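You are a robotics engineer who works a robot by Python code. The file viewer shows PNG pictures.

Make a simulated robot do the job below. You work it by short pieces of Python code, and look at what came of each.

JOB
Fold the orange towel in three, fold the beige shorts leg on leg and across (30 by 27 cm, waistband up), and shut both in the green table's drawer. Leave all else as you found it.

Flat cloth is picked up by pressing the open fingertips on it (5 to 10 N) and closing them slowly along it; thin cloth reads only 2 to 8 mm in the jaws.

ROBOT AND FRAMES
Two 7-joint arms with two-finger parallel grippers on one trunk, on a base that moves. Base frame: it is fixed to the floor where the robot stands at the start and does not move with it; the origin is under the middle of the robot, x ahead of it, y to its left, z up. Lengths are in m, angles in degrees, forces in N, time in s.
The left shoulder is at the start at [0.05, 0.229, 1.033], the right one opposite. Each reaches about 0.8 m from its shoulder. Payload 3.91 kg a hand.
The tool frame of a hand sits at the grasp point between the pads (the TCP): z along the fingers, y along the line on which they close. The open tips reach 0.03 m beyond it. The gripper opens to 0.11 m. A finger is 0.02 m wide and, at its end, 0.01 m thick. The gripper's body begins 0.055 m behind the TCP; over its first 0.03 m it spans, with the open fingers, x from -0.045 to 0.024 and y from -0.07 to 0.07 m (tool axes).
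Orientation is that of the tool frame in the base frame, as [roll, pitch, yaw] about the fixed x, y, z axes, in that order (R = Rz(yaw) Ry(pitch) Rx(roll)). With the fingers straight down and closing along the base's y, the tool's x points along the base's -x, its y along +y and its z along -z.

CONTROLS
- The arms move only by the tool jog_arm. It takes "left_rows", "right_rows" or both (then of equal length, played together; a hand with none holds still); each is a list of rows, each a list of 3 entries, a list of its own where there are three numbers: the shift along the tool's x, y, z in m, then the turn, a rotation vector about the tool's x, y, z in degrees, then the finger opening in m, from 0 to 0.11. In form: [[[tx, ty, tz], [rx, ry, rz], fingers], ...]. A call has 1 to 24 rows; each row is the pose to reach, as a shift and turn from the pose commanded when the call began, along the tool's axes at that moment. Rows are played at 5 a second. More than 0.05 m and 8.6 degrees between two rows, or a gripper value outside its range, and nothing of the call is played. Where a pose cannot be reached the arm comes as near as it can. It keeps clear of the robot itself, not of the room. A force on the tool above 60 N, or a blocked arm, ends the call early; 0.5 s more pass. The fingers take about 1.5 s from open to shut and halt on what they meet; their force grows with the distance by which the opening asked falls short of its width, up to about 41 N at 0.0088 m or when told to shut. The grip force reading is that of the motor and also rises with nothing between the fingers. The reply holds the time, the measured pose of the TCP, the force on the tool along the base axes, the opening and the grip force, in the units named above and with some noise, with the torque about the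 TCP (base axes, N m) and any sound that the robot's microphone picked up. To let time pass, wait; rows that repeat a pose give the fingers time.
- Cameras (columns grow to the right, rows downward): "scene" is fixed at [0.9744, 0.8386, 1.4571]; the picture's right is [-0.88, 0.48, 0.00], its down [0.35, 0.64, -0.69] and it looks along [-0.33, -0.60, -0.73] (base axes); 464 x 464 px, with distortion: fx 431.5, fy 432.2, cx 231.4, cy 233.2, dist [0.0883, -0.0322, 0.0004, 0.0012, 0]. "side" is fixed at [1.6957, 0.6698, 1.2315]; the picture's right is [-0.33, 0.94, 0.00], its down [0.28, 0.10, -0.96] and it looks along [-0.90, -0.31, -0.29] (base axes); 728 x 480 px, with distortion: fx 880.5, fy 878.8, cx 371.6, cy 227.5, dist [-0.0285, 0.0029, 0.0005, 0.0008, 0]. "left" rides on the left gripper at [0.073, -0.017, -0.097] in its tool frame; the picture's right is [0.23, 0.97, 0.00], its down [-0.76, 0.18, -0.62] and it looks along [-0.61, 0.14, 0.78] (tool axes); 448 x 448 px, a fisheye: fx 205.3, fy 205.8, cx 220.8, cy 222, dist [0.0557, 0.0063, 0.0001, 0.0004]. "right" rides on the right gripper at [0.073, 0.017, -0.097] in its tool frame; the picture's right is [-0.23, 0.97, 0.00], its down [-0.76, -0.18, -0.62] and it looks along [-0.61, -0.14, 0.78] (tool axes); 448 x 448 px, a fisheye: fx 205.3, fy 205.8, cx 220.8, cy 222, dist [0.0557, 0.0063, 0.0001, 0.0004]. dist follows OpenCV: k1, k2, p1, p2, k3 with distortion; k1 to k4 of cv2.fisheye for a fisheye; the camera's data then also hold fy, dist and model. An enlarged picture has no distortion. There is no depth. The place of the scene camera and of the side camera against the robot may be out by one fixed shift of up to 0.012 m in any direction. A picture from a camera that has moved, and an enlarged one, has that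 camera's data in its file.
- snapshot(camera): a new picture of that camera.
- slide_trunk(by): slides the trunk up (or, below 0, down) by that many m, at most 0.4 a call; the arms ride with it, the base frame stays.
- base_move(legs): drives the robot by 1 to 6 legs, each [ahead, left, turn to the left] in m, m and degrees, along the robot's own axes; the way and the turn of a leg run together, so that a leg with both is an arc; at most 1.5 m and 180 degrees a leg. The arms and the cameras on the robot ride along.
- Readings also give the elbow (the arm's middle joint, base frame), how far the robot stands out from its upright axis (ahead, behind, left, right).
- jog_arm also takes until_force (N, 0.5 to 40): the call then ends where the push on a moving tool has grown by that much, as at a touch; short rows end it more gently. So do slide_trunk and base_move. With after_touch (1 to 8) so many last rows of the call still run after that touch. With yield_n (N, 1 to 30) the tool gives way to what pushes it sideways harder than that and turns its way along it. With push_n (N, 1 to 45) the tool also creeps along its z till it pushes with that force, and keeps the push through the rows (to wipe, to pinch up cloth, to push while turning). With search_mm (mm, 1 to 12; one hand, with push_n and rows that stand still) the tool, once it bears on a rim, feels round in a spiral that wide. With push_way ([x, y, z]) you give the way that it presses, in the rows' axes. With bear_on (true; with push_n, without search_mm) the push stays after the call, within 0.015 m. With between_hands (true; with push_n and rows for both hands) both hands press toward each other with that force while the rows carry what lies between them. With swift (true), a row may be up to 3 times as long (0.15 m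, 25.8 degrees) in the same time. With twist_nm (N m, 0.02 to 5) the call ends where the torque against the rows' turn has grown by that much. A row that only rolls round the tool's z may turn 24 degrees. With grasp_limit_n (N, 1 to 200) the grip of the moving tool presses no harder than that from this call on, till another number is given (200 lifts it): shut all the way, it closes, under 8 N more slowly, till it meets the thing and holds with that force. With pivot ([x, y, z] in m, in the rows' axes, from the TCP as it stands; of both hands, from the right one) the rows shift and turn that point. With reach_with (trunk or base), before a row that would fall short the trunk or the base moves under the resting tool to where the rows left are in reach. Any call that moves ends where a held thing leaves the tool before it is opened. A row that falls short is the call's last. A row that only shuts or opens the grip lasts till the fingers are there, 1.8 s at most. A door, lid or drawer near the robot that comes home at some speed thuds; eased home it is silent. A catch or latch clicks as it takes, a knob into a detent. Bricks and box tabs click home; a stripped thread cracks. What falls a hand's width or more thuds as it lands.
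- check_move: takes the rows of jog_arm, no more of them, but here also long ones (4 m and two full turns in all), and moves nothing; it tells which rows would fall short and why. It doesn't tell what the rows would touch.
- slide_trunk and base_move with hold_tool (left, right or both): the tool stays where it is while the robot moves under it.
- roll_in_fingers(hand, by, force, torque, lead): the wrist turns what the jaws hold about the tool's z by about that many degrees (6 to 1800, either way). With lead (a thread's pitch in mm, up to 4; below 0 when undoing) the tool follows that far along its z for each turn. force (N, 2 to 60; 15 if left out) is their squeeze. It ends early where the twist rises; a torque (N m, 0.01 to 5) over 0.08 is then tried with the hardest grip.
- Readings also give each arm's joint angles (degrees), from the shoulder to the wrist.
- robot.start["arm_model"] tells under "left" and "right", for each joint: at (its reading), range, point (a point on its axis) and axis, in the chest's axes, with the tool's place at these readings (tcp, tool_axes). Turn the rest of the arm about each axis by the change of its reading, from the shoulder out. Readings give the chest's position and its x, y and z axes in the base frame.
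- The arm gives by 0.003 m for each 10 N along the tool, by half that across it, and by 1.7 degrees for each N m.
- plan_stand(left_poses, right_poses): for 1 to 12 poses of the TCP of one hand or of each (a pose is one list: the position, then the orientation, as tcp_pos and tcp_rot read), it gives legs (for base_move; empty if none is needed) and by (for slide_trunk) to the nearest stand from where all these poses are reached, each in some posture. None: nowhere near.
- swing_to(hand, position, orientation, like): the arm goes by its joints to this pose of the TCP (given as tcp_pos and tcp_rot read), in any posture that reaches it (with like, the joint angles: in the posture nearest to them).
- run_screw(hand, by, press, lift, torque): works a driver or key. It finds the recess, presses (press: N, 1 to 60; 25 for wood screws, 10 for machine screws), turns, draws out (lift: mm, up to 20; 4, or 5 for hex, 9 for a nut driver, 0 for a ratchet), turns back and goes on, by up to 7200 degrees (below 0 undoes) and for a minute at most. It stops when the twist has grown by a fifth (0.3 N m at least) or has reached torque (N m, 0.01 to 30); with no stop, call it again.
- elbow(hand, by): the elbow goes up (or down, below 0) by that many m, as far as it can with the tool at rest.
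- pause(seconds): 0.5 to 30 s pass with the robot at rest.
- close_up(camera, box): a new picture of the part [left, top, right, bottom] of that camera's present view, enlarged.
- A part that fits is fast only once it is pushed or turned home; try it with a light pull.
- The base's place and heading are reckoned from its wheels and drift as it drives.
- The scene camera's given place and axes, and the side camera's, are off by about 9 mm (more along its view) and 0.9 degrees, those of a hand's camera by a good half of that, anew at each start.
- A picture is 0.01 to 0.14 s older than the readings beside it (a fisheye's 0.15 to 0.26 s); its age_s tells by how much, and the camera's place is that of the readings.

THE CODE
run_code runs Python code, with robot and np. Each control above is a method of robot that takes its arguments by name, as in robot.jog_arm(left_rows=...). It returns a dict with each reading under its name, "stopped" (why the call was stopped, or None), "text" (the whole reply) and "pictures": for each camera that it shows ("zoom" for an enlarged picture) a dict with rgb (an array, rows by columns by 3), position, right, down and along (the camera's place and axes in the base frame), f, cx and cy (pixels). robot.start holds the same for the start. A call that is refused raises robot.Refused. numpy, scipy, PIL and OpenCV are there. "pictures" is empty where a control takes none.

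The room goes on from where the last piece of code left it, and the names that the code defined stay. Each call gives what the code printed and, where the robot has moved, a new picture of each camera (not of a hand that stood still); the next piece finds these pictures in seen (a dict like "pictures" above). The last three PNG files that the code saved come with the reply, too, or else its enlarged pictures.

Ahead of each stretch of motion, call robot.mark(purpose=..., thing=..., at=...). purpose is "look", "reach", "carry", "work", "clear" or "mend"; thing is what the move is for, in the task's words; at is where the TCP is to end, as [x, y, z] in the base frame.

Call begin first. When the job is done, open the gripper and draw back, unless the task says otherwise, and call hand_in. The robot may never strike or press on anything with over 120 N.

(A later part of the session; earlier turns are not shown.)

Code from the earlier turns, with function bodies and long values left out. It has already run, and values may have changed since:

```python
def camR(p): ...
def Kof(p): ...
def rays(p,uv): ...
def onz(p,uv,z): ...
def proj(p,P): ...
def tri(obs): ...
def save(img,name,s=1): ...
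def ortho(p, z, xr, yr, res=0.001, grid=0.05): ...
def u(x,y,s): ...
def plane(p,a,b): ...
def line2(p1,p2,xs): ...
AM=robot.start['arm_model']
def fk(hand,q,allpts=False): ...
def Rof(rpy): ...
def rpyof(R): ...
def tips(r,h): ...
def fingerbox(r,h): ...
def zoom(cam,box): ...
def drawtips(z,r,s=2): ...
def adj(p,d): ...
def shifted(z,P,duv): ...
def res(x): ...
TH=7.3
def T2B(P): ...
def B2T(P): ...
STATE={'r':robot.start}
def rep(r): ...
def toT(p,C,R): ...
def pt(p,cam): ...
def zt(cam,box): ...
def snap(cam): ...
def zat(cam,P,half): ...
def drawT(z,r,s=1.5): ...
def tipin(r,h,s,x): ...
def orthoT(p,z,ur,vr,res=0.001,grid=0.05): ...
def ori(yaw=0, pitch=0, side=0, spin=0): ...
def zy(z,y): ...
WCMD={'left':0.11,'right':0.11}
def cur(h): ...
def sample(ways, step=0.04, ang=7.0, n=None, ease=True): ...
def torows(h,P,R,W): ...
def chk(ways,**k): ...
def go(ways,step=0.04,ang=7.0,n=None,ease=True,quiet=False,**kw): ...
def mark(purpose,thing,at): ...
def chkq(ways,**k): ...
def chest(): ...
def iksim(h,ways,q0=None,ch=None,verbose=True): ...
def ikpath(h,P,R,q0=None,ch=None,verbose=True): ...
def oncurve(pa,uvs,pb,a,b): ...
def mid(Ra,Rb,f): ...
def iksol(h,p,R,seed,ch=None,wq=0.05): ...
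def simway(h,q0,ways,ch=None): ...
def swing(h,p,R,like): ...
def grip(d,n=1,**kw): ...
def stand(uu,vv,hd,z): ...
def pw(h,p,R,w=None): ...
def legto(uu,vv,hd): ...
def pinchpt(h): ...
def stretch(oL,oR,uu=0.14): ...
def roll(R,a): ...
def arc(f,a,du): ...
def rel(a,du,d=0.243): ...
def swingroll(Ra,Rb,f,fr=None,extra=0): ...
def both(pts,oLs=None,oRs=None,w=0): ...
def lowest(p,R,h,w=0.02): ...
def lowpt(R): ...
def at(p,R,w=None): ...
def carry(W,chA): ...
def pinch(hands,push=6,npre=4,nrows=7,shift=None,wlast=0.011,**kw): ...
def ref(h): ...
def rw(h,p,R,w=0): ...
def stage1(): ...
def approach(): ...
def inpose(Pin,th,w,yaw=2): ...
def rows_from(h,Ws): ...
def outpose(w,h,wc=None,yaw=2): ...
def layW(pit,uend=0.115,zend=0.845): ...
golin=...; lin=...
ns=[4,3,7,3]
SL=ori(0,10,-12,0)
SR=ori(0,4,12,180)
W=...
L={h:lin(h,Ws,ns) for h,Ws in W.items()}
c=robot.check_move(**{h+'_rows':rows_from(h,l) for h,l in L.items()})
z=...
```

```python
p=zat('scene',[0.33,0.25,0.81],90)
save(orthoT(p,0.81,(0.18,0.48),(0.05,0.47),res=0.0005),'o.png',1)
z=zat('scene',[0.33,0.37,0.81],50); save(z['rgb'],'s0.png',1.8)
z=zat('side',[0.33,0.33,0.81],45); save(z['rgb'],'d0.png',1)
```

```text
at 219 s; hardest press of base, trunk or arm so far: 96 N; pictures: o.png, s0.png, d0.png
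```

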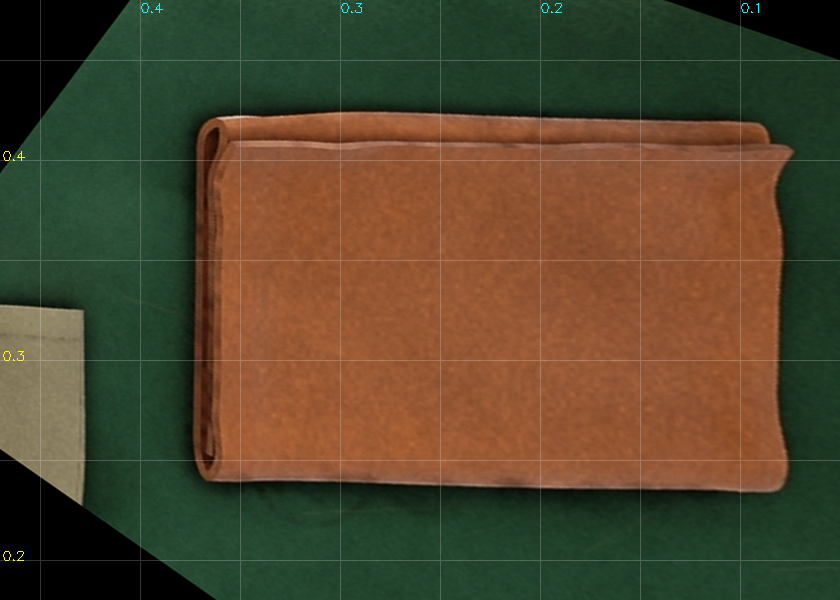

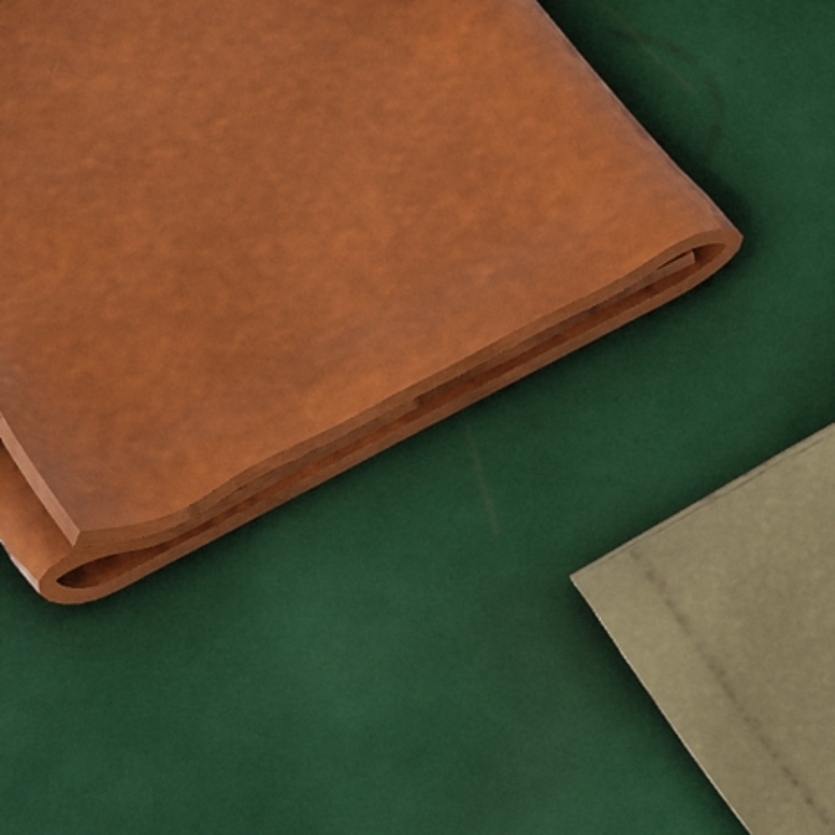

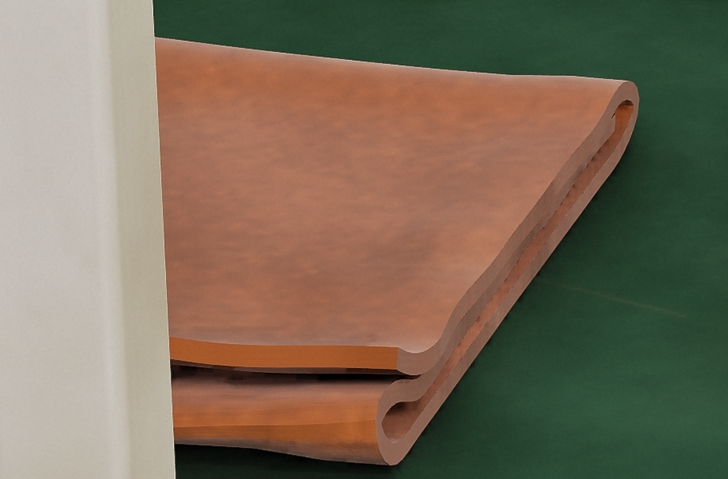

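```python
for pit in (-8,-15,-22):
    RD=ori(0,pit,0,180)
    W={'right':[rw('right',[0.25,0.30,0.875],mid(cur('right')[1],RD,0.7),0.09),rw('right',[0.305,0.232,0.84],RD,0.11),rw('right',[0.305,0.232,0.815],RD,0.11),rw('right',[0.10,0.265,0.815],RD,0.11),rw('right',[0.10,0.265,0.88],RD,0.11)]}
    print(pit,chkq(W), lowest(W['right'][2][0],RD,'right',0.11))
    q,e,el=iksol('right',W['right'][3][0],RD,STATE['r']['right_joint angles']); print(q.round(0),round(e,1),el.round(3))
```

```text
-8 (19, 'every row is in reach') {'body': np.float64(0.896), 'tip': np.float64(0.814), 'cam': np.float64(0.91)}
[ 111.   83. -108.  135.  -79.   94.   59.] 0.0 [-0.041  0.018  1.031]
-15 (19, 'every row is in reach') {'body': np.float64(0.891), 'tip': np.float64(0.812), 'cam': np.float64(0.897)}
[ 110.   79. -110.  129.  -74.   96.   57.] 0.0 [-0.023  0.025  1.036]
-22 (19, 'every row is in reach') {'body': np.float64(0.885), 'tip': np.float64(0.811), 'cam': np.float64(0.883)}
[ 109.   76. -111.  124.  -69.   98.   55.] 0.0 [-0.007  0.032  1.04 ]
at 219 s; hardest press of base, trunk or arm so far: 96 N; pictures: scene, side
```

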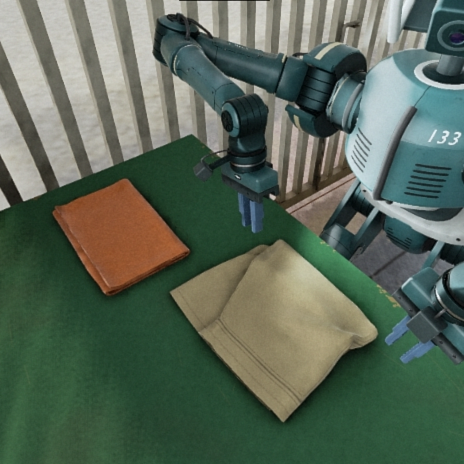

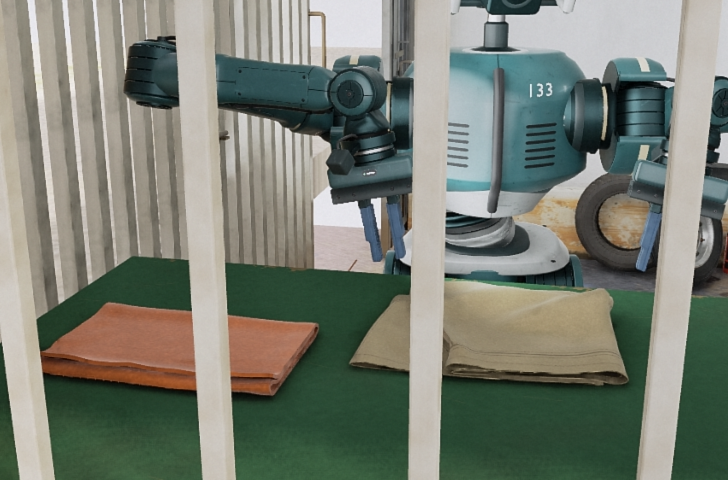

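```python
RD=ori(0,-10,0,180)
mark('reach','orange towel',[0.305,0.232,0.845])
W={'right':[rw('right',[0.25,0.30,0.872],mid(cur('right')[1],RD,0.7),0.09),rw('right',[0.30,0.234,0.842],RD,0.11),rw('right',[0.302,0.232,0.820],RD,0.11)]}
r=go(W,step=0.035)
if not r['stopped']:
    mark('carry','orange towel',[0.10,0.265,0.845])
    R=cur('right')[1]; d=np.array([-0.205,0.033,0])
    rows=[[[0,0,0],[0,0,0],0.11]]*4+[[((d*f)@R).tolist(),[0,0,0],0.11] for f in (0.03,0.08,0.14,0.2)]
    r=robot.jog_arm(right_rows=rows,push_n=3.5); rep(r); print(ref('right'),r['right_moment'])
p=zat('scene',[0.30,0.25,0.81],100)
save(orthoT(p,0.81,(0.13,0.48),(0.05,0.47),res=0.0005),'o.png',1)
z=zat('side',[0.31,0.33,0.81],50); save(z['rgb'],'d0.png',1)
```

```text
t 221.7 stopped: None
left T [0.1102 0.7714 0.8981] z [ 0.16 -0.21 -0.96] y [ 0.03  0.98 -0.21] w 0.0199 gf 0.0 F [-1.0, 0.0, -0.7] 
    q [109.1, 64.6, -96.9, 130.7, -78.7, 77.0, -122.9] elbT [-0.0963  1.0554  1.0631]
right T [0.3069 0.2314 0.8494] z [-0.17 -0.   -0.99] y [ 0. -1.  0.] w 0.1099 gf 0.0 F [0.1, -0.1, 0.4] 
    q [106.3, 56.9, -110.3, 82.6, -75.2, 93.0, 31.6] elbT [0.0751 0.0908 1.0611]
base T [-0.2149  0.5341] 8.0 chest [0.2961, 0.3929, 1.0162]
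right joints allow a turn about the tool's z of: [140.0, -200.0]|hardest press of base, trunk or arm so far: 96 N|stops so far: 3
t 223.8 stopped: None
left T [0.1102 0.7715 0.8981] z [ 0.16 -0.21 -0.96] y [ 0.03  0.98 -0.21] w 0.0199 gf 0.1 F [-1.1, -0.2, -0.9] 
    q [109.1, 64.6, -96.9, 130.7, -78.6, 77.0, -122.9] elbT [-0.0974  1.0555  1.063 ]
right T [0.2648 0.2378 0.8465] z [-0.17  0.   -0.99] y [-0. -1.  0.] w 0.1099 gf 0.1 F [0.7, 0.2, 1.0] 
    q [107.5, 63.2, -110.0, 95.1, -76.5, 92.7, 38.2] elbT [0.0491 0.068  1.0571]
base T [-0.2149  0.5341] 8.0 chest [0.2962, 0.393, 1.0162]
right joints allow a turn about the tool's z of: [130.0, -210.0]|hardest press of base, trunk or arm so far: 96 N|stops so far: 3
[0.2598 0.2378 0.8169] [0.0, -0.03, 0.0]
at 224 s; hardest press of base, trunk or arm so far: 96 N; pictures: scene, right, side, o.png, d0.png
```

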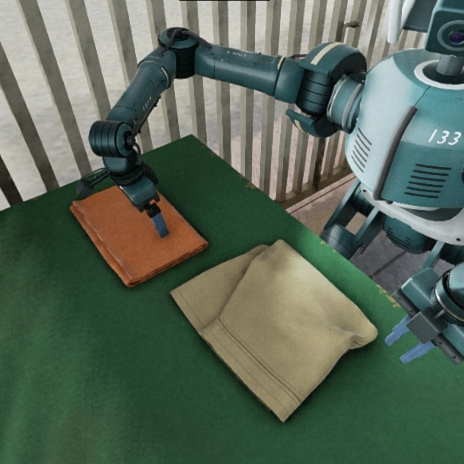

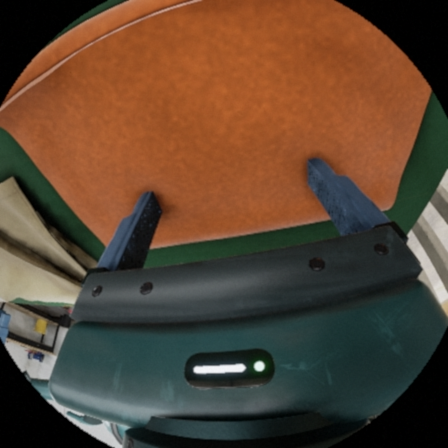

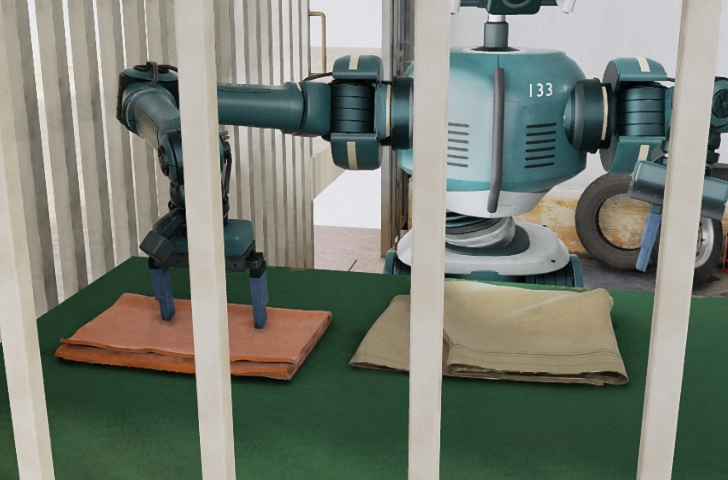

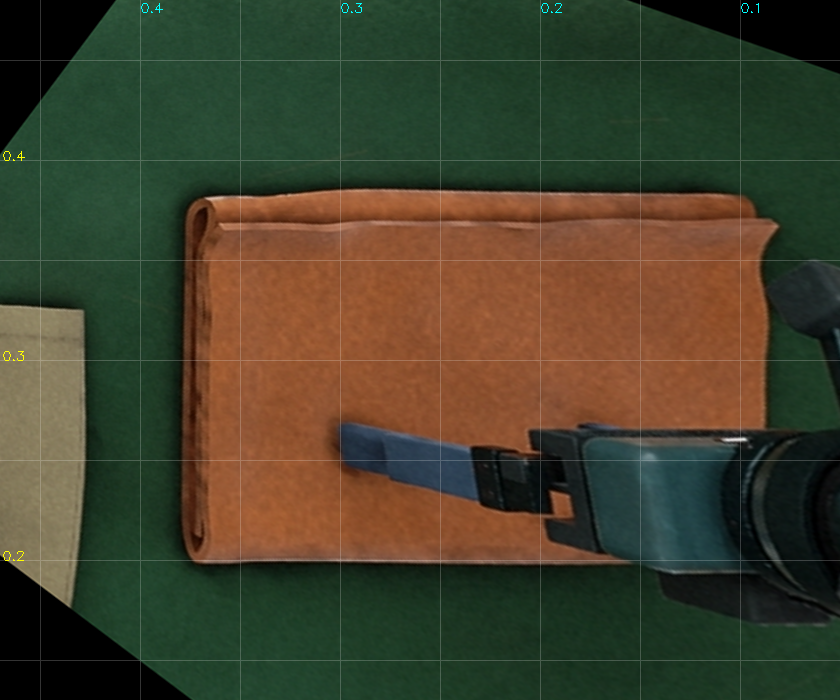

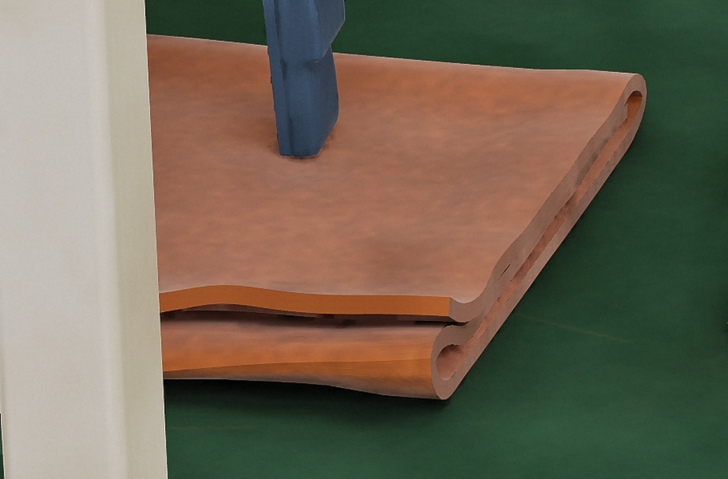

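```python
R=cur('right')[1]; d=np.array([-0.164,0.026,0])
fs=np.cumsum([0.4,0.8,1,1,1,1,1,1,0.8,0.4]); fs/=fs[-1]
rows=[[[0,0,0],[0,0,0],0.11]]+[[((d*f)@R).tolist(),[0,0,0],0.11] for f in fs]
r=robot.jog_arm(right_rows=rows,push_n=4); rep(r); print(ref('right'),r['right_moment'])
p=zat('scene',[0.14,0.27,0.81],100)
save(orthoT(p,0.81,(-0.03,0.32),(0.07,0.49),res=0.0005),'o.png',1)
z=zat('side',[0.15,0.33,0.81],50); save(z['rgb'],'d0.png',1)
```

```text
t 226.5 stopped: None
left T [0.1102 0.7714 0.8981] z [ 0.16 -0.21 -0.96] y [ 0.03  0.98 -0.21] w 0.0199 gf 0.0 F [-1.0, 0.0, -0.6] 
    q [109.1, 64.6, -96.9, 130.7, -78.7, 77.0, -122.9] elbT [-0.0974  1.0555  1.063 ]
right T [0.1006 0.2638 0.8442] z [-0.17  0.   -0.99] y [-0. -1.  0.] w 0.1099 gf 0.1 F [0.4, 0.1, 0.3] 
    q [109.0, 83.0, -106.5, 134.0, -78.3, 95.2, 59.1] elbT [-0.041   0.018   1.0289]
base T [-0.2149  0.5341] 8.0 chest [0.2961, 0.3929, 1.0162]
right joints allow a turn about the tool's z of: [110.0, -230.0]|hardest press of base, trunk or arm so far: 96 N|stops so far: 3
[0.0955 0.2638 0.8146] [-0.01, 0.04, 0.01]
at 227 s; hardest press of base, trunk or arm so far: 96 N; pictures: scene, right, side, o.png, d0.png
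```

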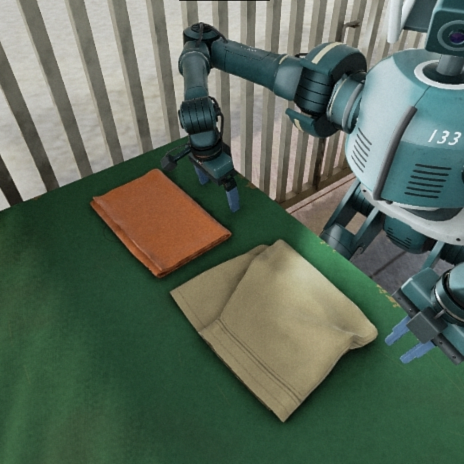

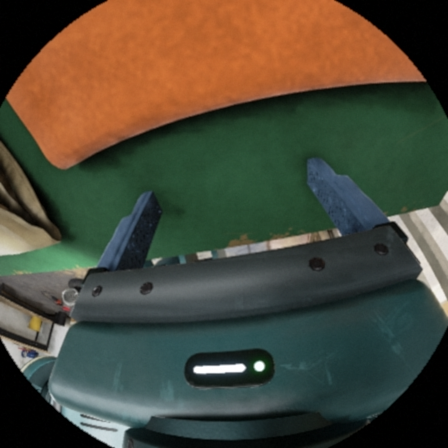

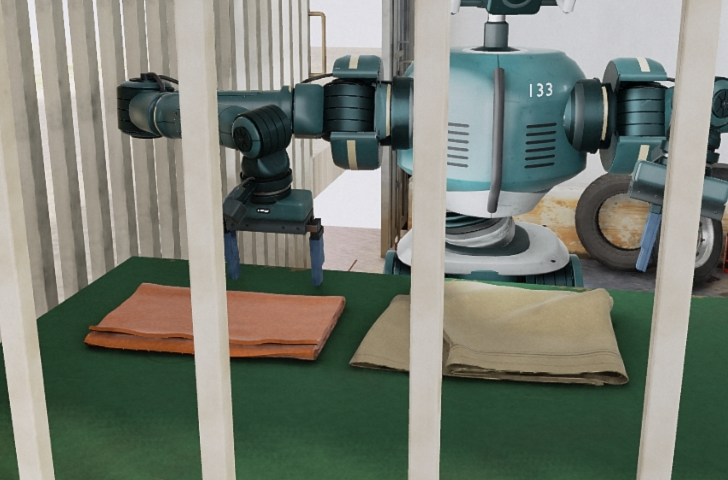

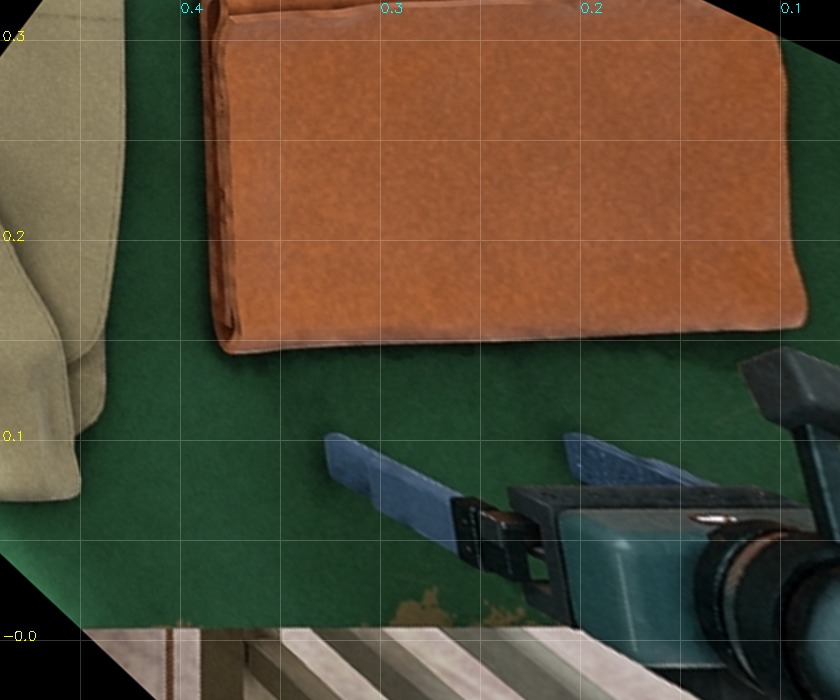

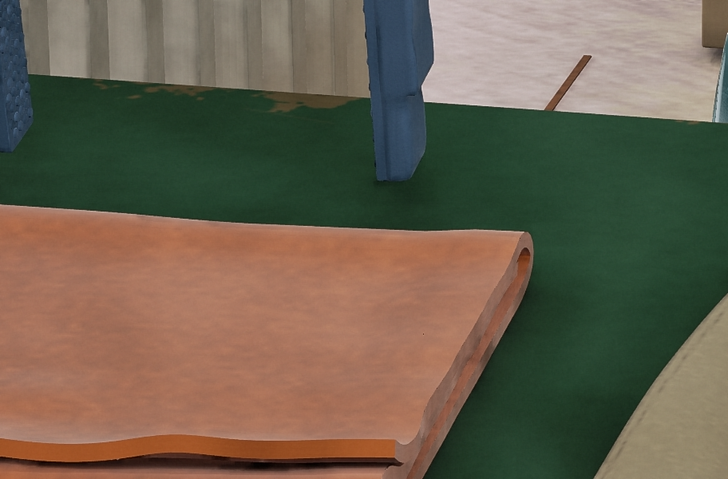

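```python
mark('mend','orange towel',[0.21,0.24,0.845])
r=go({'right':[rw('right',[0.115,0.258,0.836],RD,0.11),rw('right',[0.195,0.242,0.838],RD,0.11),rw('right',[0.208,0.24,0.822],RD,0.11)]},step=0.03)
r=golin({'right':[rw('right',[0.208,0.24,0.8135],RD,0.11)]},[2])
print(ref('right'))
if 2.5<r['right_force'][2]<15:
    mark('carry','orange towel',[0.10,0.265,0.845])
    t0=ref('right'); R=cur('right')[1]; d=np.array([-0.055,0.012,0])
    rows=[[((d*f)@R).tolist(),[0,0,0],0.11] for f in (0.1,0.28,0.48,0.68,0.88,1.0)]
    r=robot.jog_arm(right_rows=rows); rep(r); print(ref('right'))
p=zat('scene',[0.14,0.27,0.81],100)
save(orthoT(p,0.81,(-0.03,0.32),(0.07,0.49),res=0.0005),'o.png',1)
```

```text
t 228.2 stopped: None
left T [0.11   0.7713 0.8981] z [ 0.16 -0.21 -0.96] y [ 0.03  0.98 -0.21] w 0.0199 gf 0.1 F [-1.1, 0.0, -0.8] 
    q [109.0, 64.6, -96.9, 130.7, -78.7, 77.0, -122.9] elbT [-0.0965  1.0555  1.063 ]
right T [0.2132 0.2401 0.851 ] z [-0.18  0.   -0.98] y [-0. -1. -0.] w 0.1099 gf 0.0 F [0.2, -0.1, 0.2] 
    q [107.1, 70.7, -106.5, 107.8, -77.6, 95.2, 44.3] elbT [0.0173 0.0459 1.0468]
base T [-0.2149  0.5341] 8.0 chest [0.2958, 0.3928, 1.0165]
right joints allow a turn about the tool's z of: [130.0, -210.0]|hardest press of base, trunk or arm so far: 96 N|stops so far: 3
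t 229.0 stopped: None
left T [0.1101 0.7715 0.8982] z [ 0.16 -0.21 -0.96] y [ 0.03  0.98 -0.21] w 0.0199 gf 0.0 F [-0.9, 0.0, -0.7] 
    q [109.0, 64.6, -96.9, 130.7, -78.7, 77.0, -122.9] elbT [-0.0974  1.0557  1.0631]
right T [0.2133 0.2401 0.8436] z [-0.18  0.   -0.98] y [-0. -1. -0.] w 0.1099 gf 0.2 F [-0.1, -0.1, 2.7] 
    q [106.2, 70.8, -106.8, 107.9, -78.3, 94.2, 44.3] elbT [0.0182 0.0456 1.045 ]
base T [-0.2149  0.5341] 8.0 chest [0.2958, 0.3929, 1.0166]
right joints allow a turn about the tool's z of: [130.0, -210.0]|hardest press of base, trunk or arm so far: 96 N|stops so far: 3
[0.208  0.2401 0.8141]
t 230.5 stopped: None
left T [0.1101 0.7714 0.8981] z [ 0.16 -0.21 -0.96] y [ 0.03  0.98 -0.21] w 0.0199 gf 0.1 F [-1.2, -0.1, -0.7] 
    q [109.0, 64.6, -96.9, 130.7, -78.7, 77.0, -122.9] elbT [-0.0974  1.0557  1.0631]
right T [0.1586 0.2517 0.8435] z [-0.17  0.   -0.99] y [-0. -1. -0.] w 0.1099 gf 0.1 F [1.3, -0.2, 2.5] 
    q [106.5, 77.1, -105.5, 121.1, -78.7, 94.8, 51.7] elbT [-0.0112  0.0293  1.036 ]
base T [-0.2149  0.5341] 8.0 chest [0.2958, 0.3929, 1.0165]
right joints allow a turn about the tool's z of: [120.0, -220.0]|hardest press of base, trunk or arm so far: 96 N|stops so far: 3
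[0.1535 0.2518 0.8139]
at 231 s; hardest press of base, trunk or arm so far: 96 N; pictures: scene, right, side, o.png
```

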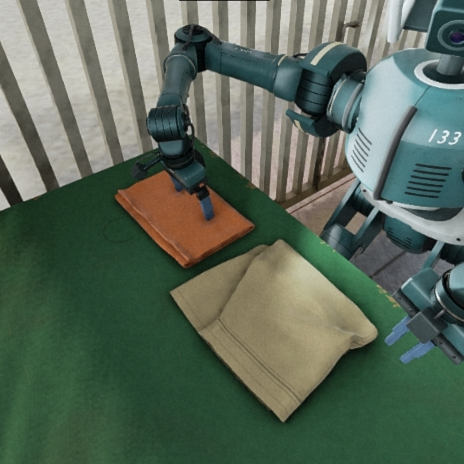

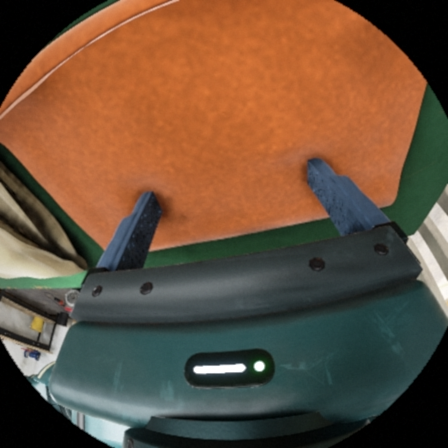

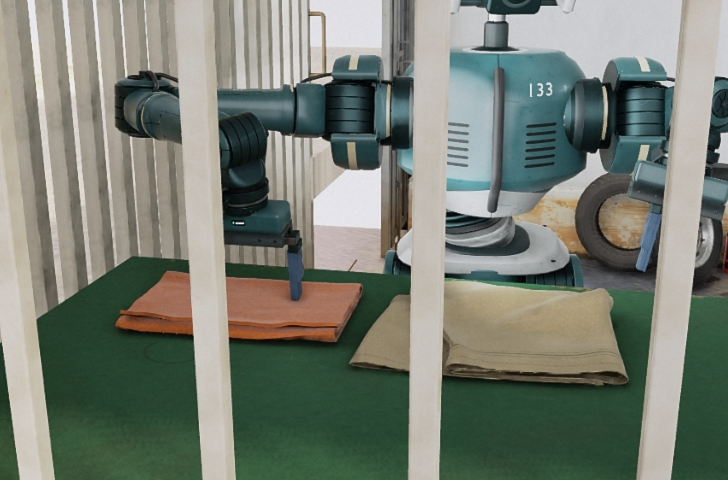

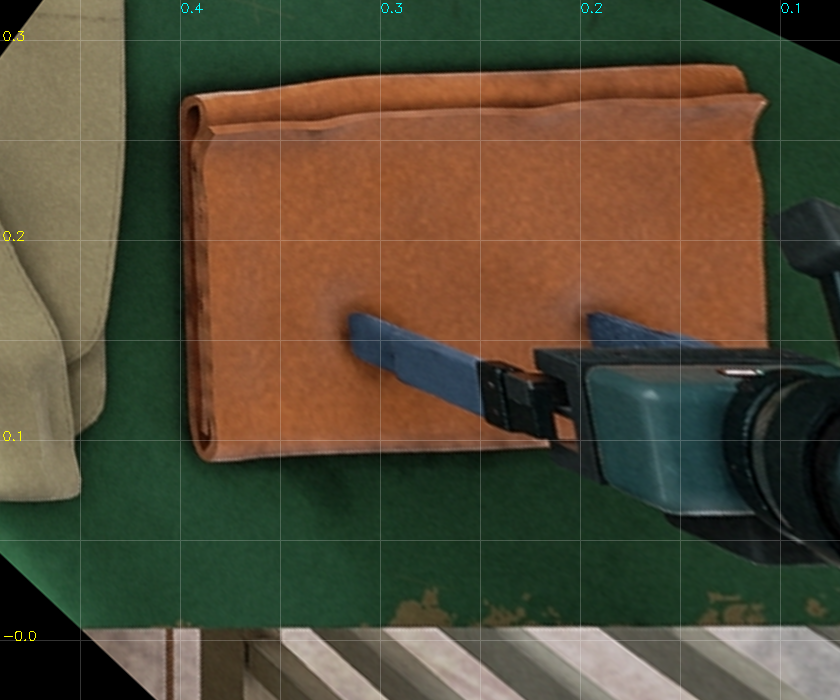

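```python
R=cur('right')[1]; d=np.array([-0.055,0.010,0])
rows=[[((d*f)@R).tolist(),[0,0,0],0.11] for f in (0.1,0.28,0.48,0.68,0.88,1.0)]
rows+=[[((d+np.array([a,b,c]))@R).tolist(),[0,0,0],w] for a,b,c,w in ((0,0,0.012,0.11),(0.005,0.005,0.04,0.10),(0.012,0.012,0.07,0.085),(0.016,0.016,0.085,0.07))]
print(robot.check_move(right_rows=rows)['text'])
r=robot.jog_arm(right_rows=rows); rep(r); WCMD['right']=0.07; print(ref('right'))
p=zat('scene',[0.14,0.27,0.81],100)
save(orthoT(p,0.81,(-0.03,0.32),(0.07,0.49),res=0.0005),'o.png',1)
z=zat('side',[0.12,0.33,0.81],50); save(z['rgb'],'d0.png',1)
```

```text
every row is in reach
t 233.0 stopped: None
left T [0.1101 0.7713 0.8981] z [ 0.16 -0.21 -0.96] y [ 0.04  0.98 -0.21] w 0.0199 gf 0.0 F [-1.0, 0.0, -0.7] 
    q [109.0, 64.6, -96.9, 130.7, -78.8, 76.9, -122.9] elbT [-0.0963  1.0554  1.0641]
right T [0.1197 0.2778 0.928 ] z [-0.18 -0.   -0.98] y [-0. -1.  0.] w 0.0701 gf 0.0 F [0.0, -0.2, 0.2] 
    q [116.8, 75.6, -98.5, 126.9, -65.1, 104.9, 62.2] elbT [-0.0109  0.0322  1.0582]
base T [-0.2149  0.5341] 8.0 chest [0.2959, 0.3928, 1.0169]
right joints allow a turn about the tool's z of: [110.0, -230.0]|hardest press of base, trunk or arm so far: 96 N|stops so far: 3
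[0.1145 0.2777 0.8985]
at 233 s; hardest press of base, trunk or arm so far: 96 N; pictures: scene, right, side, o.png, d0.png
```

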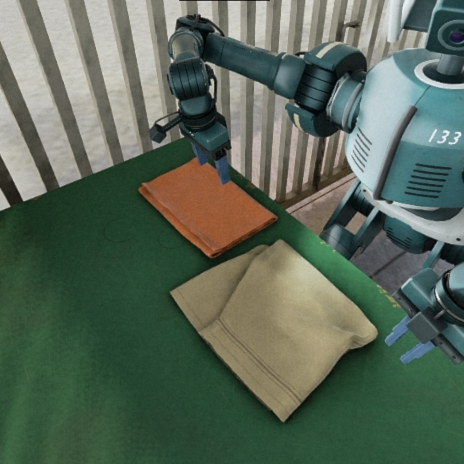

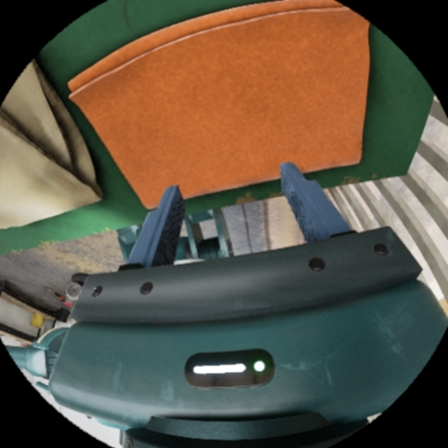

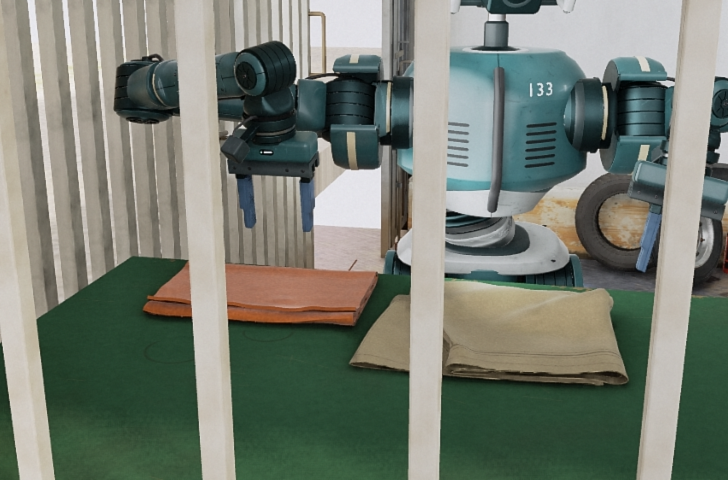

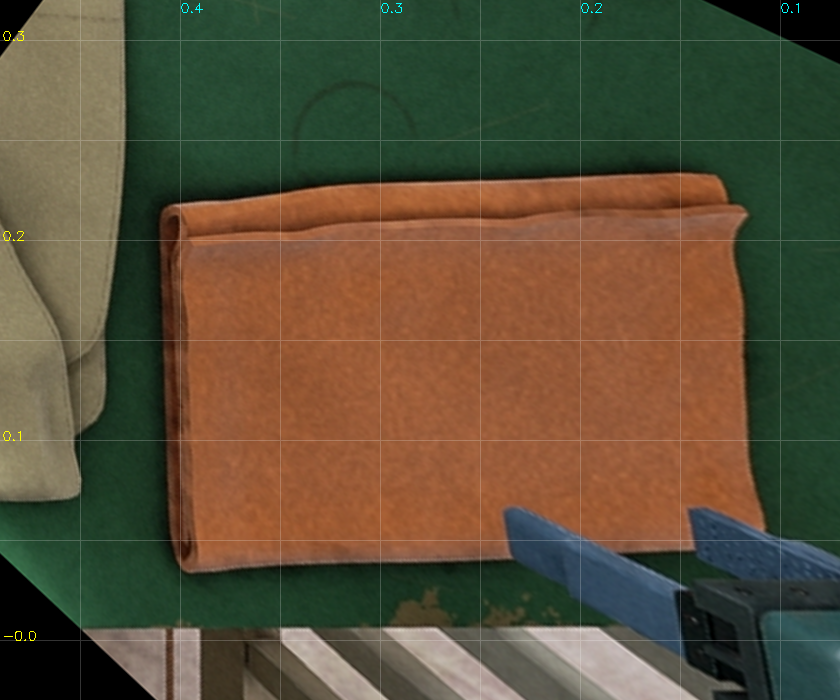

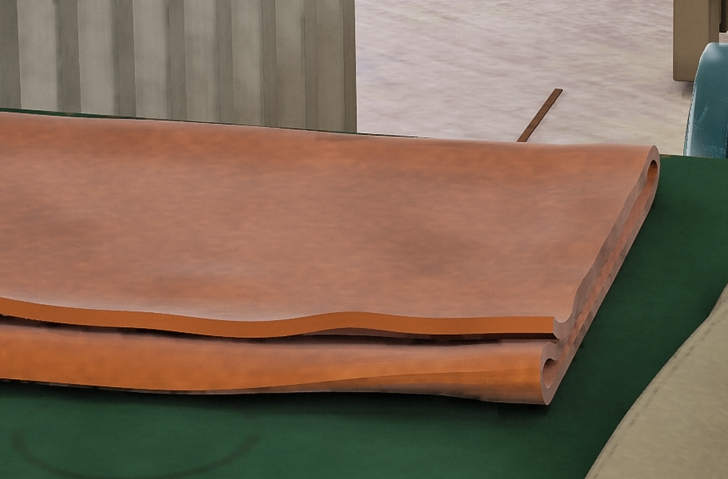

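```python
print('start',B2T([0,0,0]),TH)
sd=pt(snap('side'),'side')
for uv in [(690,292),(600,270),(330,262),(380,262),(150,255),(290,240)]:
    try: print(uv,onz(sd,uv,0.0))
    except Exception as e: print(e)
z=zt('scene',[230,0,464,234]); save(z['rgb'],'s0.png',2)
z=zt('side',[250,60,728,375]); save(z['rgb'],'d0.png',1.5)
qL=STATE['r']['left_joint angles']; qR=STATE['r']['right_joint angles']
print(AM['left']['range'],AM['right']['range'])
```

```text
start [-0.5624  0.1805  0.    ] 7.3
(690, 292) [[-2.8204  1.714   0.    ]]
(600, 270) [[-3.0877  1.3891 -0.    ]]
(330, 262) [[-3.1017  0.1716  0.    ]]
(380, 262) [[-3.1214  0.4001  0.    ]]
(150, 255) [[-3.1362 -0.6865  0.    ]]
(290, 240) [[-3.4437 -0.0718  0.    ]]
[[-66.0, 170.0], [-23.0, 147.0], [-147.0, 147.0], [2.0, 144.0], [-164.0, 164.0], [-115.0, 115.0], [-172.0, 172.0]] [[-66.0, 170.0], [-23.0, 147.0], [-147.0, 147.0], [2.0, 144.0], [-164.0, 164.0], [-115.0, 115.0], [-172.0, 172.0]]
at 233 s; hardest press of base, trunk or arm so far: 96 N; pictures: s0.png, d0.png
```

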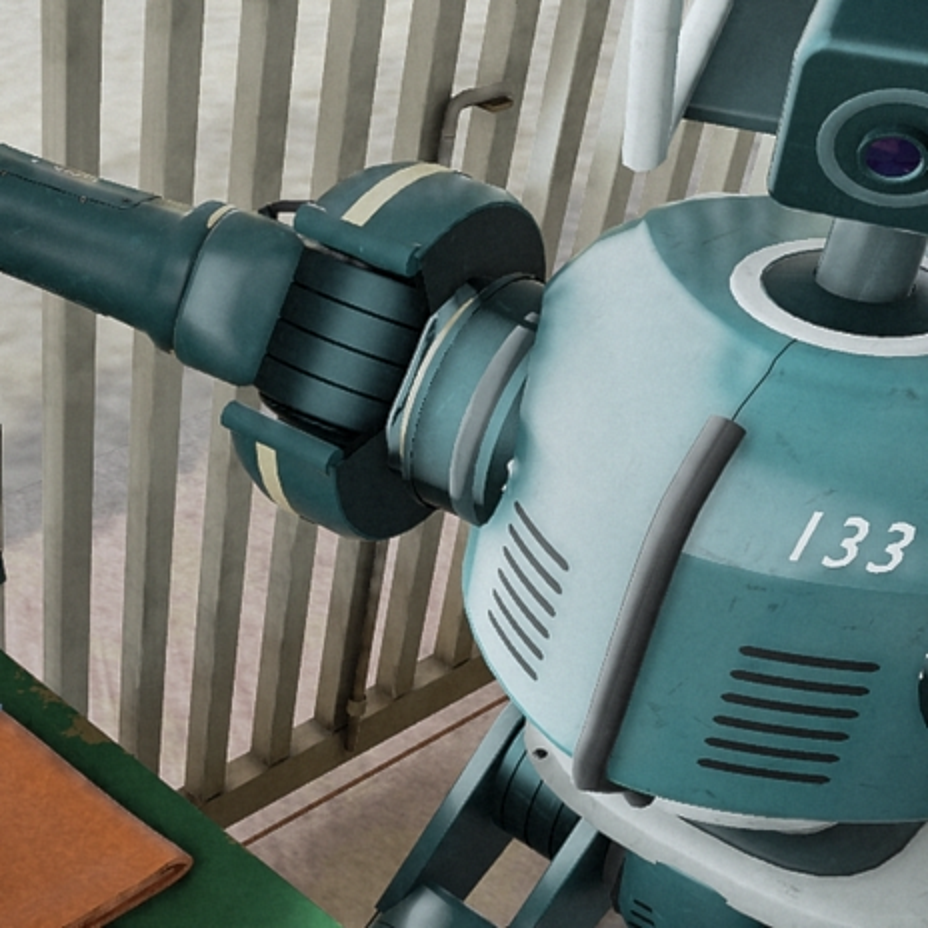

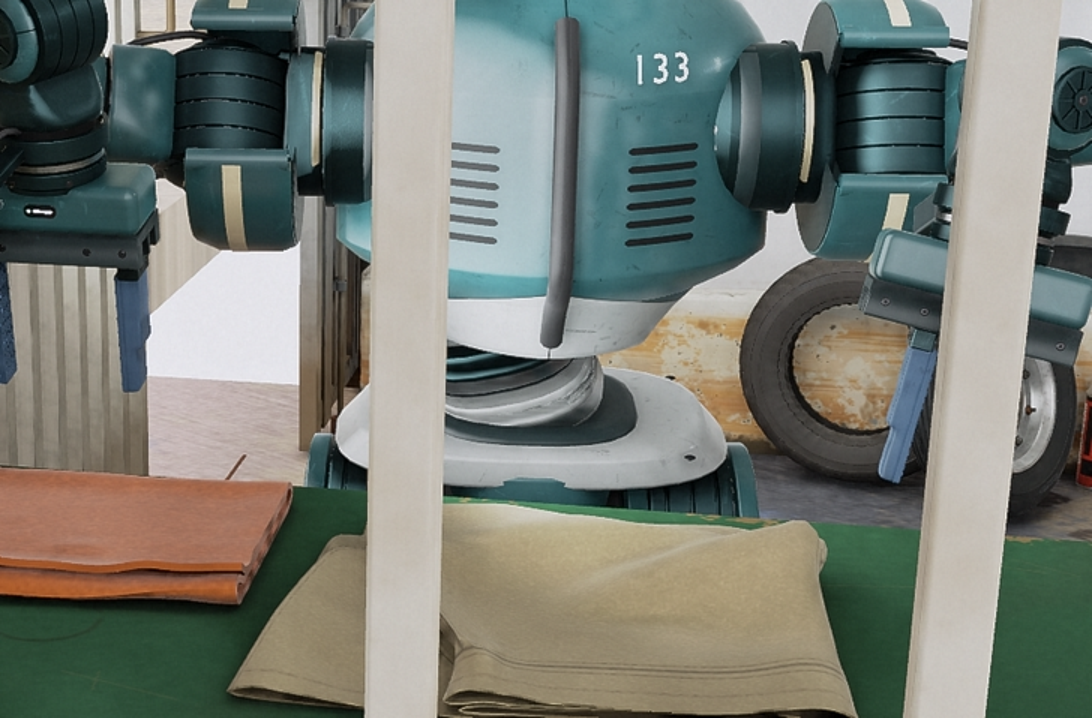

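```python
sc=pt(snap('scene'),'scene')
print('bolt',tri([(sc,(230+505*234/928,100*234/928)),(sd,(227,135))]))
def handleW(yaw,pit,D=0.31,spin=90):
    R=ori(yaw,pit,0,spin); G=np.array([-0.037,0.518,0.721])-R[:,2]*0.008
    return [(G-R[:,2]*0.07+np.array([0,0,0.0]),R,0.05),(G,R,0.05),(G+np.array([-D/2,0,0]),R,0.0),(G+np.array([-D,0,0]),R,0.0)]
for u0 in (-0.62,-0.66,-0.70):
  for yaw,pit in ((0,65),(-25,65),(-25,50)):
    st=stand(u0,0.50,0,1.016)
    W={'left':handleW(yaw,pit)}
    N,t=chkq(carry(W,st)); print(u0,yaw,pit,N,t[:260])
```

```text
bolt (array([-1.3595,  0.1492,  0.8719]), [0.0048, 0.0048])
-0.62 0 65 28 left hand would fall short: row 22, 23, 24 (row 22: the arm would meet the robot's body; short by 0.008 m and 0.0 degrees; no clear posture reaches the last pose from here; it does with the base -0.071 m ahead and 0.071 to the left; with reach_with the robot l
-0.62 -25 65 25 left hand would fall short: row 13, 14, 15, 16, 17, 18, 19, 20, 21, 22, 23, 24 (row 13: joint 5 at its end (1 is at the shoulder); short by 0.051 m and 10.0 degrees; no clear posture reaches the last pose from here; it does with the base -0.071 m ahead and 0.0
-0.62 -25 50 24 left hand would fall short: row 18, 19, 20, 21, 22, 23, 24 (row 18: joint 5 at its end (1 is at the shoulder); short by 0.017 m and 0.0 degrees; no clear posture reaches the last pose from here; it does with the base -0.071 m ahead and 0.071 to the left; it do
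-0.66 0 65 28 left hand would fall short: row 24 (row 24: the arm would meet the robot's body; short by 0.008 m and 0.0 degrees; no clear posture reaches the last pose from here; it does with the base -0.071 m ahead and 0.071 to the left; it does with the tool turned by [-1
-0.66 -25 65 25 left hand would fall short: row 13, 14, 15, 16, 17, 18, 19, 20, 21, 22, 23, 24 (row 13: joint 5 at its end (1 is at the shoulder); short by 0.03 m and 6.0 degrees; no clear posture reaches the last pose from here; it does with the base 0.0 m ahead and 0.1 to t
-0.66 -25 50 24 left hand would fall short: row 19, 20, 21, 22, 23, 24 (row 19: joint 5 at its end (1 is at the shoulder); short by 0.017 m and 0.0 degrees; another posture of the arm reaches the last pose; with reach_with the robot looks for a place from which the rows are i
-0.7 0 65 28 every row is in reach
-0.7 -25 65 25 left hand would fall short: row 13, 14, 15, 16, 17, 18, 19, 20, 21, 22, 23, 24 (row 13: joint 5 at its end (1 is at the shoulder); short by 0.021 m and 4.0 degrees; another posture of the arm reaches the last pose; with reach_with the robot looks for a place f
-0.7 -25 50 24 left hand would fall short: row 20, 21, 22, 23, 24 (row 20: joint 5 at its end (1 is at the shoulder); short by 0.016 m and 0.0 degrees; another posture of the arm reaches the last pose; with reach_with the robot looks for a place from which the rows are in re
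at 233 s; hardest press of base, trunk or arm so far: 96 N; pictures: scene, side
```

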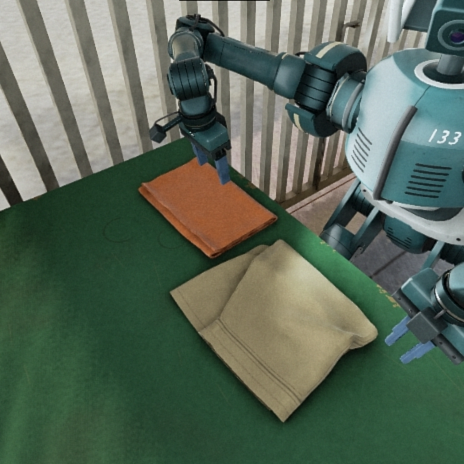

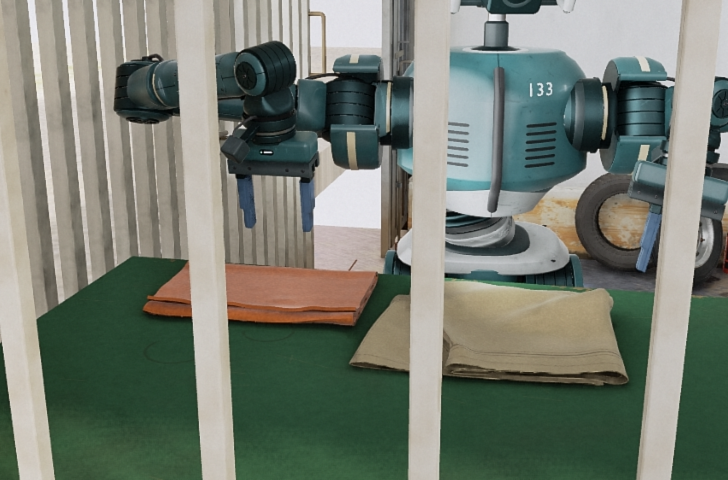

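```python
def towelW(sl=-8,sr=0,spr=90,dv=0.09):
    out={}
    for h,v,ue,sd_,sp in (('left',0.355,0.037,sl,90),('right',0.175,0.044,sr,spr)):
        out[h]=[rw(h,[ue+0.01,v,0.86],ori(0,10,sd_,sp),0.06),rw(h,[ue+0.02,v,0.807],ori(0,10,sd_,sp),0.06),rw(h,[ue+0.04,v,0.807],ori(0,20,sd_,sp),0),
                rw(h,[ue+0.04,v,0.97],ori(0,25,sd_,sp),0),rw(h,[-0.05,v+dv,0.93],ori(0,20,sd_,sp),0),rw(h,[-0.05,v+dv,0.84],ori(0,15,sd_,sp),0),rw(h,[-0.18,v+dv,0.70],ori(0,10,sd_,sp),0)]
    return out
stA=stand(-0.70,0.50,0,1.016)
simway('left',qL,handleW(0,65),stA)
for st in (stand(-0.52,0.47,0,1.016),stand(-0.52,0.50,0,1.016)):
    W=towelW()
    print(st[0],chkq(carry(W,st)))
    simway('left',qL,W['left'],st); simway('right',qR,W['right'],st)
```

```text
left q [  93.    6. -129.   89. -160.   67.   34.] worst 0.5 elbow [-0.34   0.746  1.021] min v 0.746
left q [  87.    2. -130.   69. -161.   54.   31.] worst 0.0 elbow [-0.341  0.722  0.987] min v 0.722
left q [  94.    1. -137.  104. -161.   81.   48.] worst 0.0 elbow [-0.34   0.721  1.024] min v 0.721
left q [  86.   -7. -136.  124. -159.  111.   57.] worst 0.0 elbow [-0.345  0.68   0.982] min v 0.68
[-0.52   0.47   1.016] (40, 'every row is in reach')
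left q [ 102.  -10. -100.   47.  -77.   77.  -34.] worst 0.0 elbow [-0.174  0.624  1.073] min v 0.624
left q [  96.  -12. -102.   44.  -79.   73.  -36.] worst 0.0 elbow [-0.172  0.617  1.043] min v 0.617
left q [  98.   -9. -106.   51.  -87.   64.  -29.] worst 0.0 elbow [-0.169  0.629  1.051] min v 0.624
left q [113. -10. -99.  48. -82.  75. -33.] worst 0.0 elbow [-0.19   0.627  1.129] min v 0.627
left q [ 118.   16. -100.   99.  -83.   73.   -9.] worst 0.0 elbow [-0.2    0.766  1.154] min v 0.684
left q [ 109.   15. -105.   99.  -87.   67.   -8.] worst 0.0 elbow [-0.18   0.761  1.11 ] min v 0.761
left q [  97.   11. -116.  117. -109.   61.   21.] worst 0.0 elbow [-0.163  0.742  1.042] min v 0.742
right q [ 107.   46. -105.   80.  -83.   81.  123.] worst 0.0 elbow [-0.249  0.032  1.077] min v -0.05
right q [ 101.   45. -107.   78.  -86.   75.  122.] worst 0.0 elbow [-0.239  0.037  1.056] min v 0.034
right q [ 101.   47. -107.   83.  -94.   66.  127.] worst 0.0 elbow [-0.249  0.026  1.053] min v 0.026
right q [ 116.   47. -101.   81.  -88.   79.  124.] worst 0.0 elbow [-0.265  0.028  1.11 ] min v 0.022
right q [ 119.   51. -102.  114.  -87.   84.  152.] worst 0.0 elbow [-0.285  0.011  1.114] min v 0.011
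right q [ 110.   51. -107.  114.  -93.   77.  153.] worst 0.0 elbow [-0.269  0.013  1.082] min v 0.011
right q [  78.   60. -100.  135. -119.   78.  169.] worst 0.1 elbow [-0.302 -0.018  0.976] min v -0.018
[-0.52   0.5    1.016] (40, 'every row is in reach')
left q [101. -18. -99.  36. -77.  78. -37.] worst 0.0 elbow [-0.185  0.615  1.065] min v 0.615
left q [  95.  -20. -102.   32.  -79.   74.  -40.] worst 0.0 elbow [-0.186  0.606  1.035] min v 0.606
left q [  96.  -16. -106.   42.  -86.   65.  -32.] worst 0.0 elbow [-0.179  0.623  1.043] min v 0.616
left q [112. -17. -99.  38. -81.  76. -36.] worst 0.0 elbow [-0.199  0.619  1.121] min v 0.619
left q [ 117.   11. -100.   94.  -82.   73.   -8.] worst 0.0 elbow [-0.195  0.767  1.155] min v 0.683
left q [ 109.   10. -105.   94.  -86.   67.   -7.] worst 0.0 elbow [-0.176  0.762  1.11 ] min v 0.762
left q [  97.    5. -116.  113. -107.   60.   22.] worst 0.0 elbow [-0.161  0.74   1.047] min v 0.74
right q [ 107.   49. -105.   78.  -84.   81.  118.] worst 0.0 elbow [-0.258  0.051  1.074] min v -0.021
right q [ 101.   47. -107.   76.  -85.   75.  118.] worst 0.0 elbow [-0.249  0.056  1.054] min v 0.053
right q [ 101.   50. -107.   82.  -93.   65.  123.] worst 0.0 elbow [-0.26   0.045  1.05 ] min v 0.045
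right q [ 115.   50. -101.   79.  -88.   80.  119.] worst 0.0 elbow [-0.274  0.047  1.105] min v 0.042
right q [ 119.   56. -102.  114.  -87.   84.  147.] worst 0.0 elbow [-0.303  0.024  1.104] min v 0.024
right q [ 110.   56. -107.  114.  -93.   77.  149.] worst 0.0 elbow [-0.288  0.026  1.075] min v 0.024
right q [  95.   64. -119.  135. -117.   69.  167.] worst 0.0 elbow [-0.318  0.     1.019] min v 0.0
at 233 s; hardest press of base, trunk or arm so far: 96 N; pictures: scene, side
```

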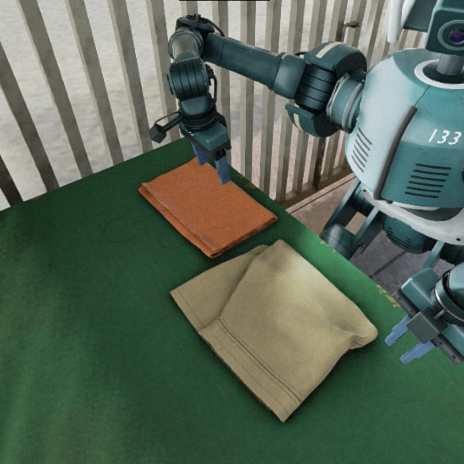

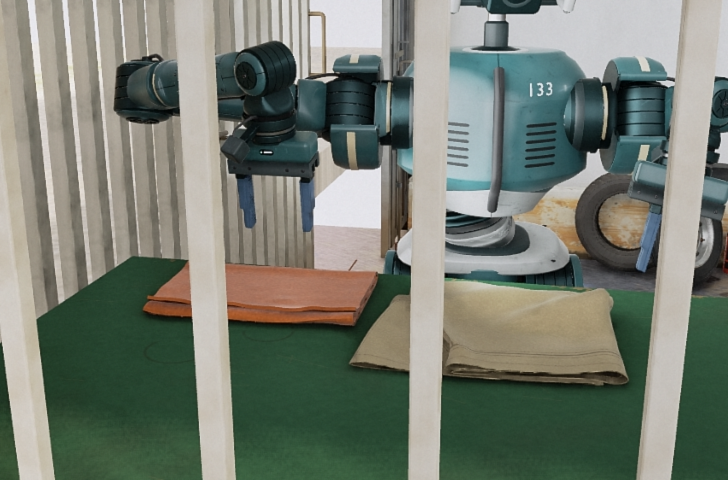

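```python
leg=legto(-0.705,0.50,0); print(leg)
mark('reach','drawer',[-0.045,0.518,0.724])
r=robot.base_move(legs=[leg]); STATE['r']=r; rep(r)
save(np.hstack([snap('left')['rgb'],snap('right')['rgb']]),'h.png',1.6)
```

```text
[-0.49164712236749825, 0.0002062503777125395, -8.0]
t 235.7 stopped: None
left T [-0.3513  0.691   0.8984] z [ 0.13 -0.23 -0.96] y [ 0.17  0.96 -0.21] w 0.0199 gf 0.1 F [-1.5, 0.3, -0.4] 
    q [109.0, 64.7, -96.9, 130.8, -78.8, 76.9, -122.9] elbT [-0.5148  1.0011  1.064 ]
right T [-0.4118  0.2014  0.9282] z [-0.17  0.02 -0.98] y [-0.14 -0.99  0.  ] w 0.0701 gf 0.0 F [-0.1, 0.1, 0.4] 
    q [116.8, 75.7, -98.5, 127.0, -65.1, 104.9, 62.2] elbT [-0.5743 -0.0237  1.0581]
base T [-0.7112  0.5014] 0.0 chest [-0.1879, 0.2995, 1.0168]
hardest press of base, trunk or arm so far: 96 N|stops so far: 3
at 236 s; hardest press of base, trunk or arm so far: 96 N; pictures: scene, right, left, side, h.png
```

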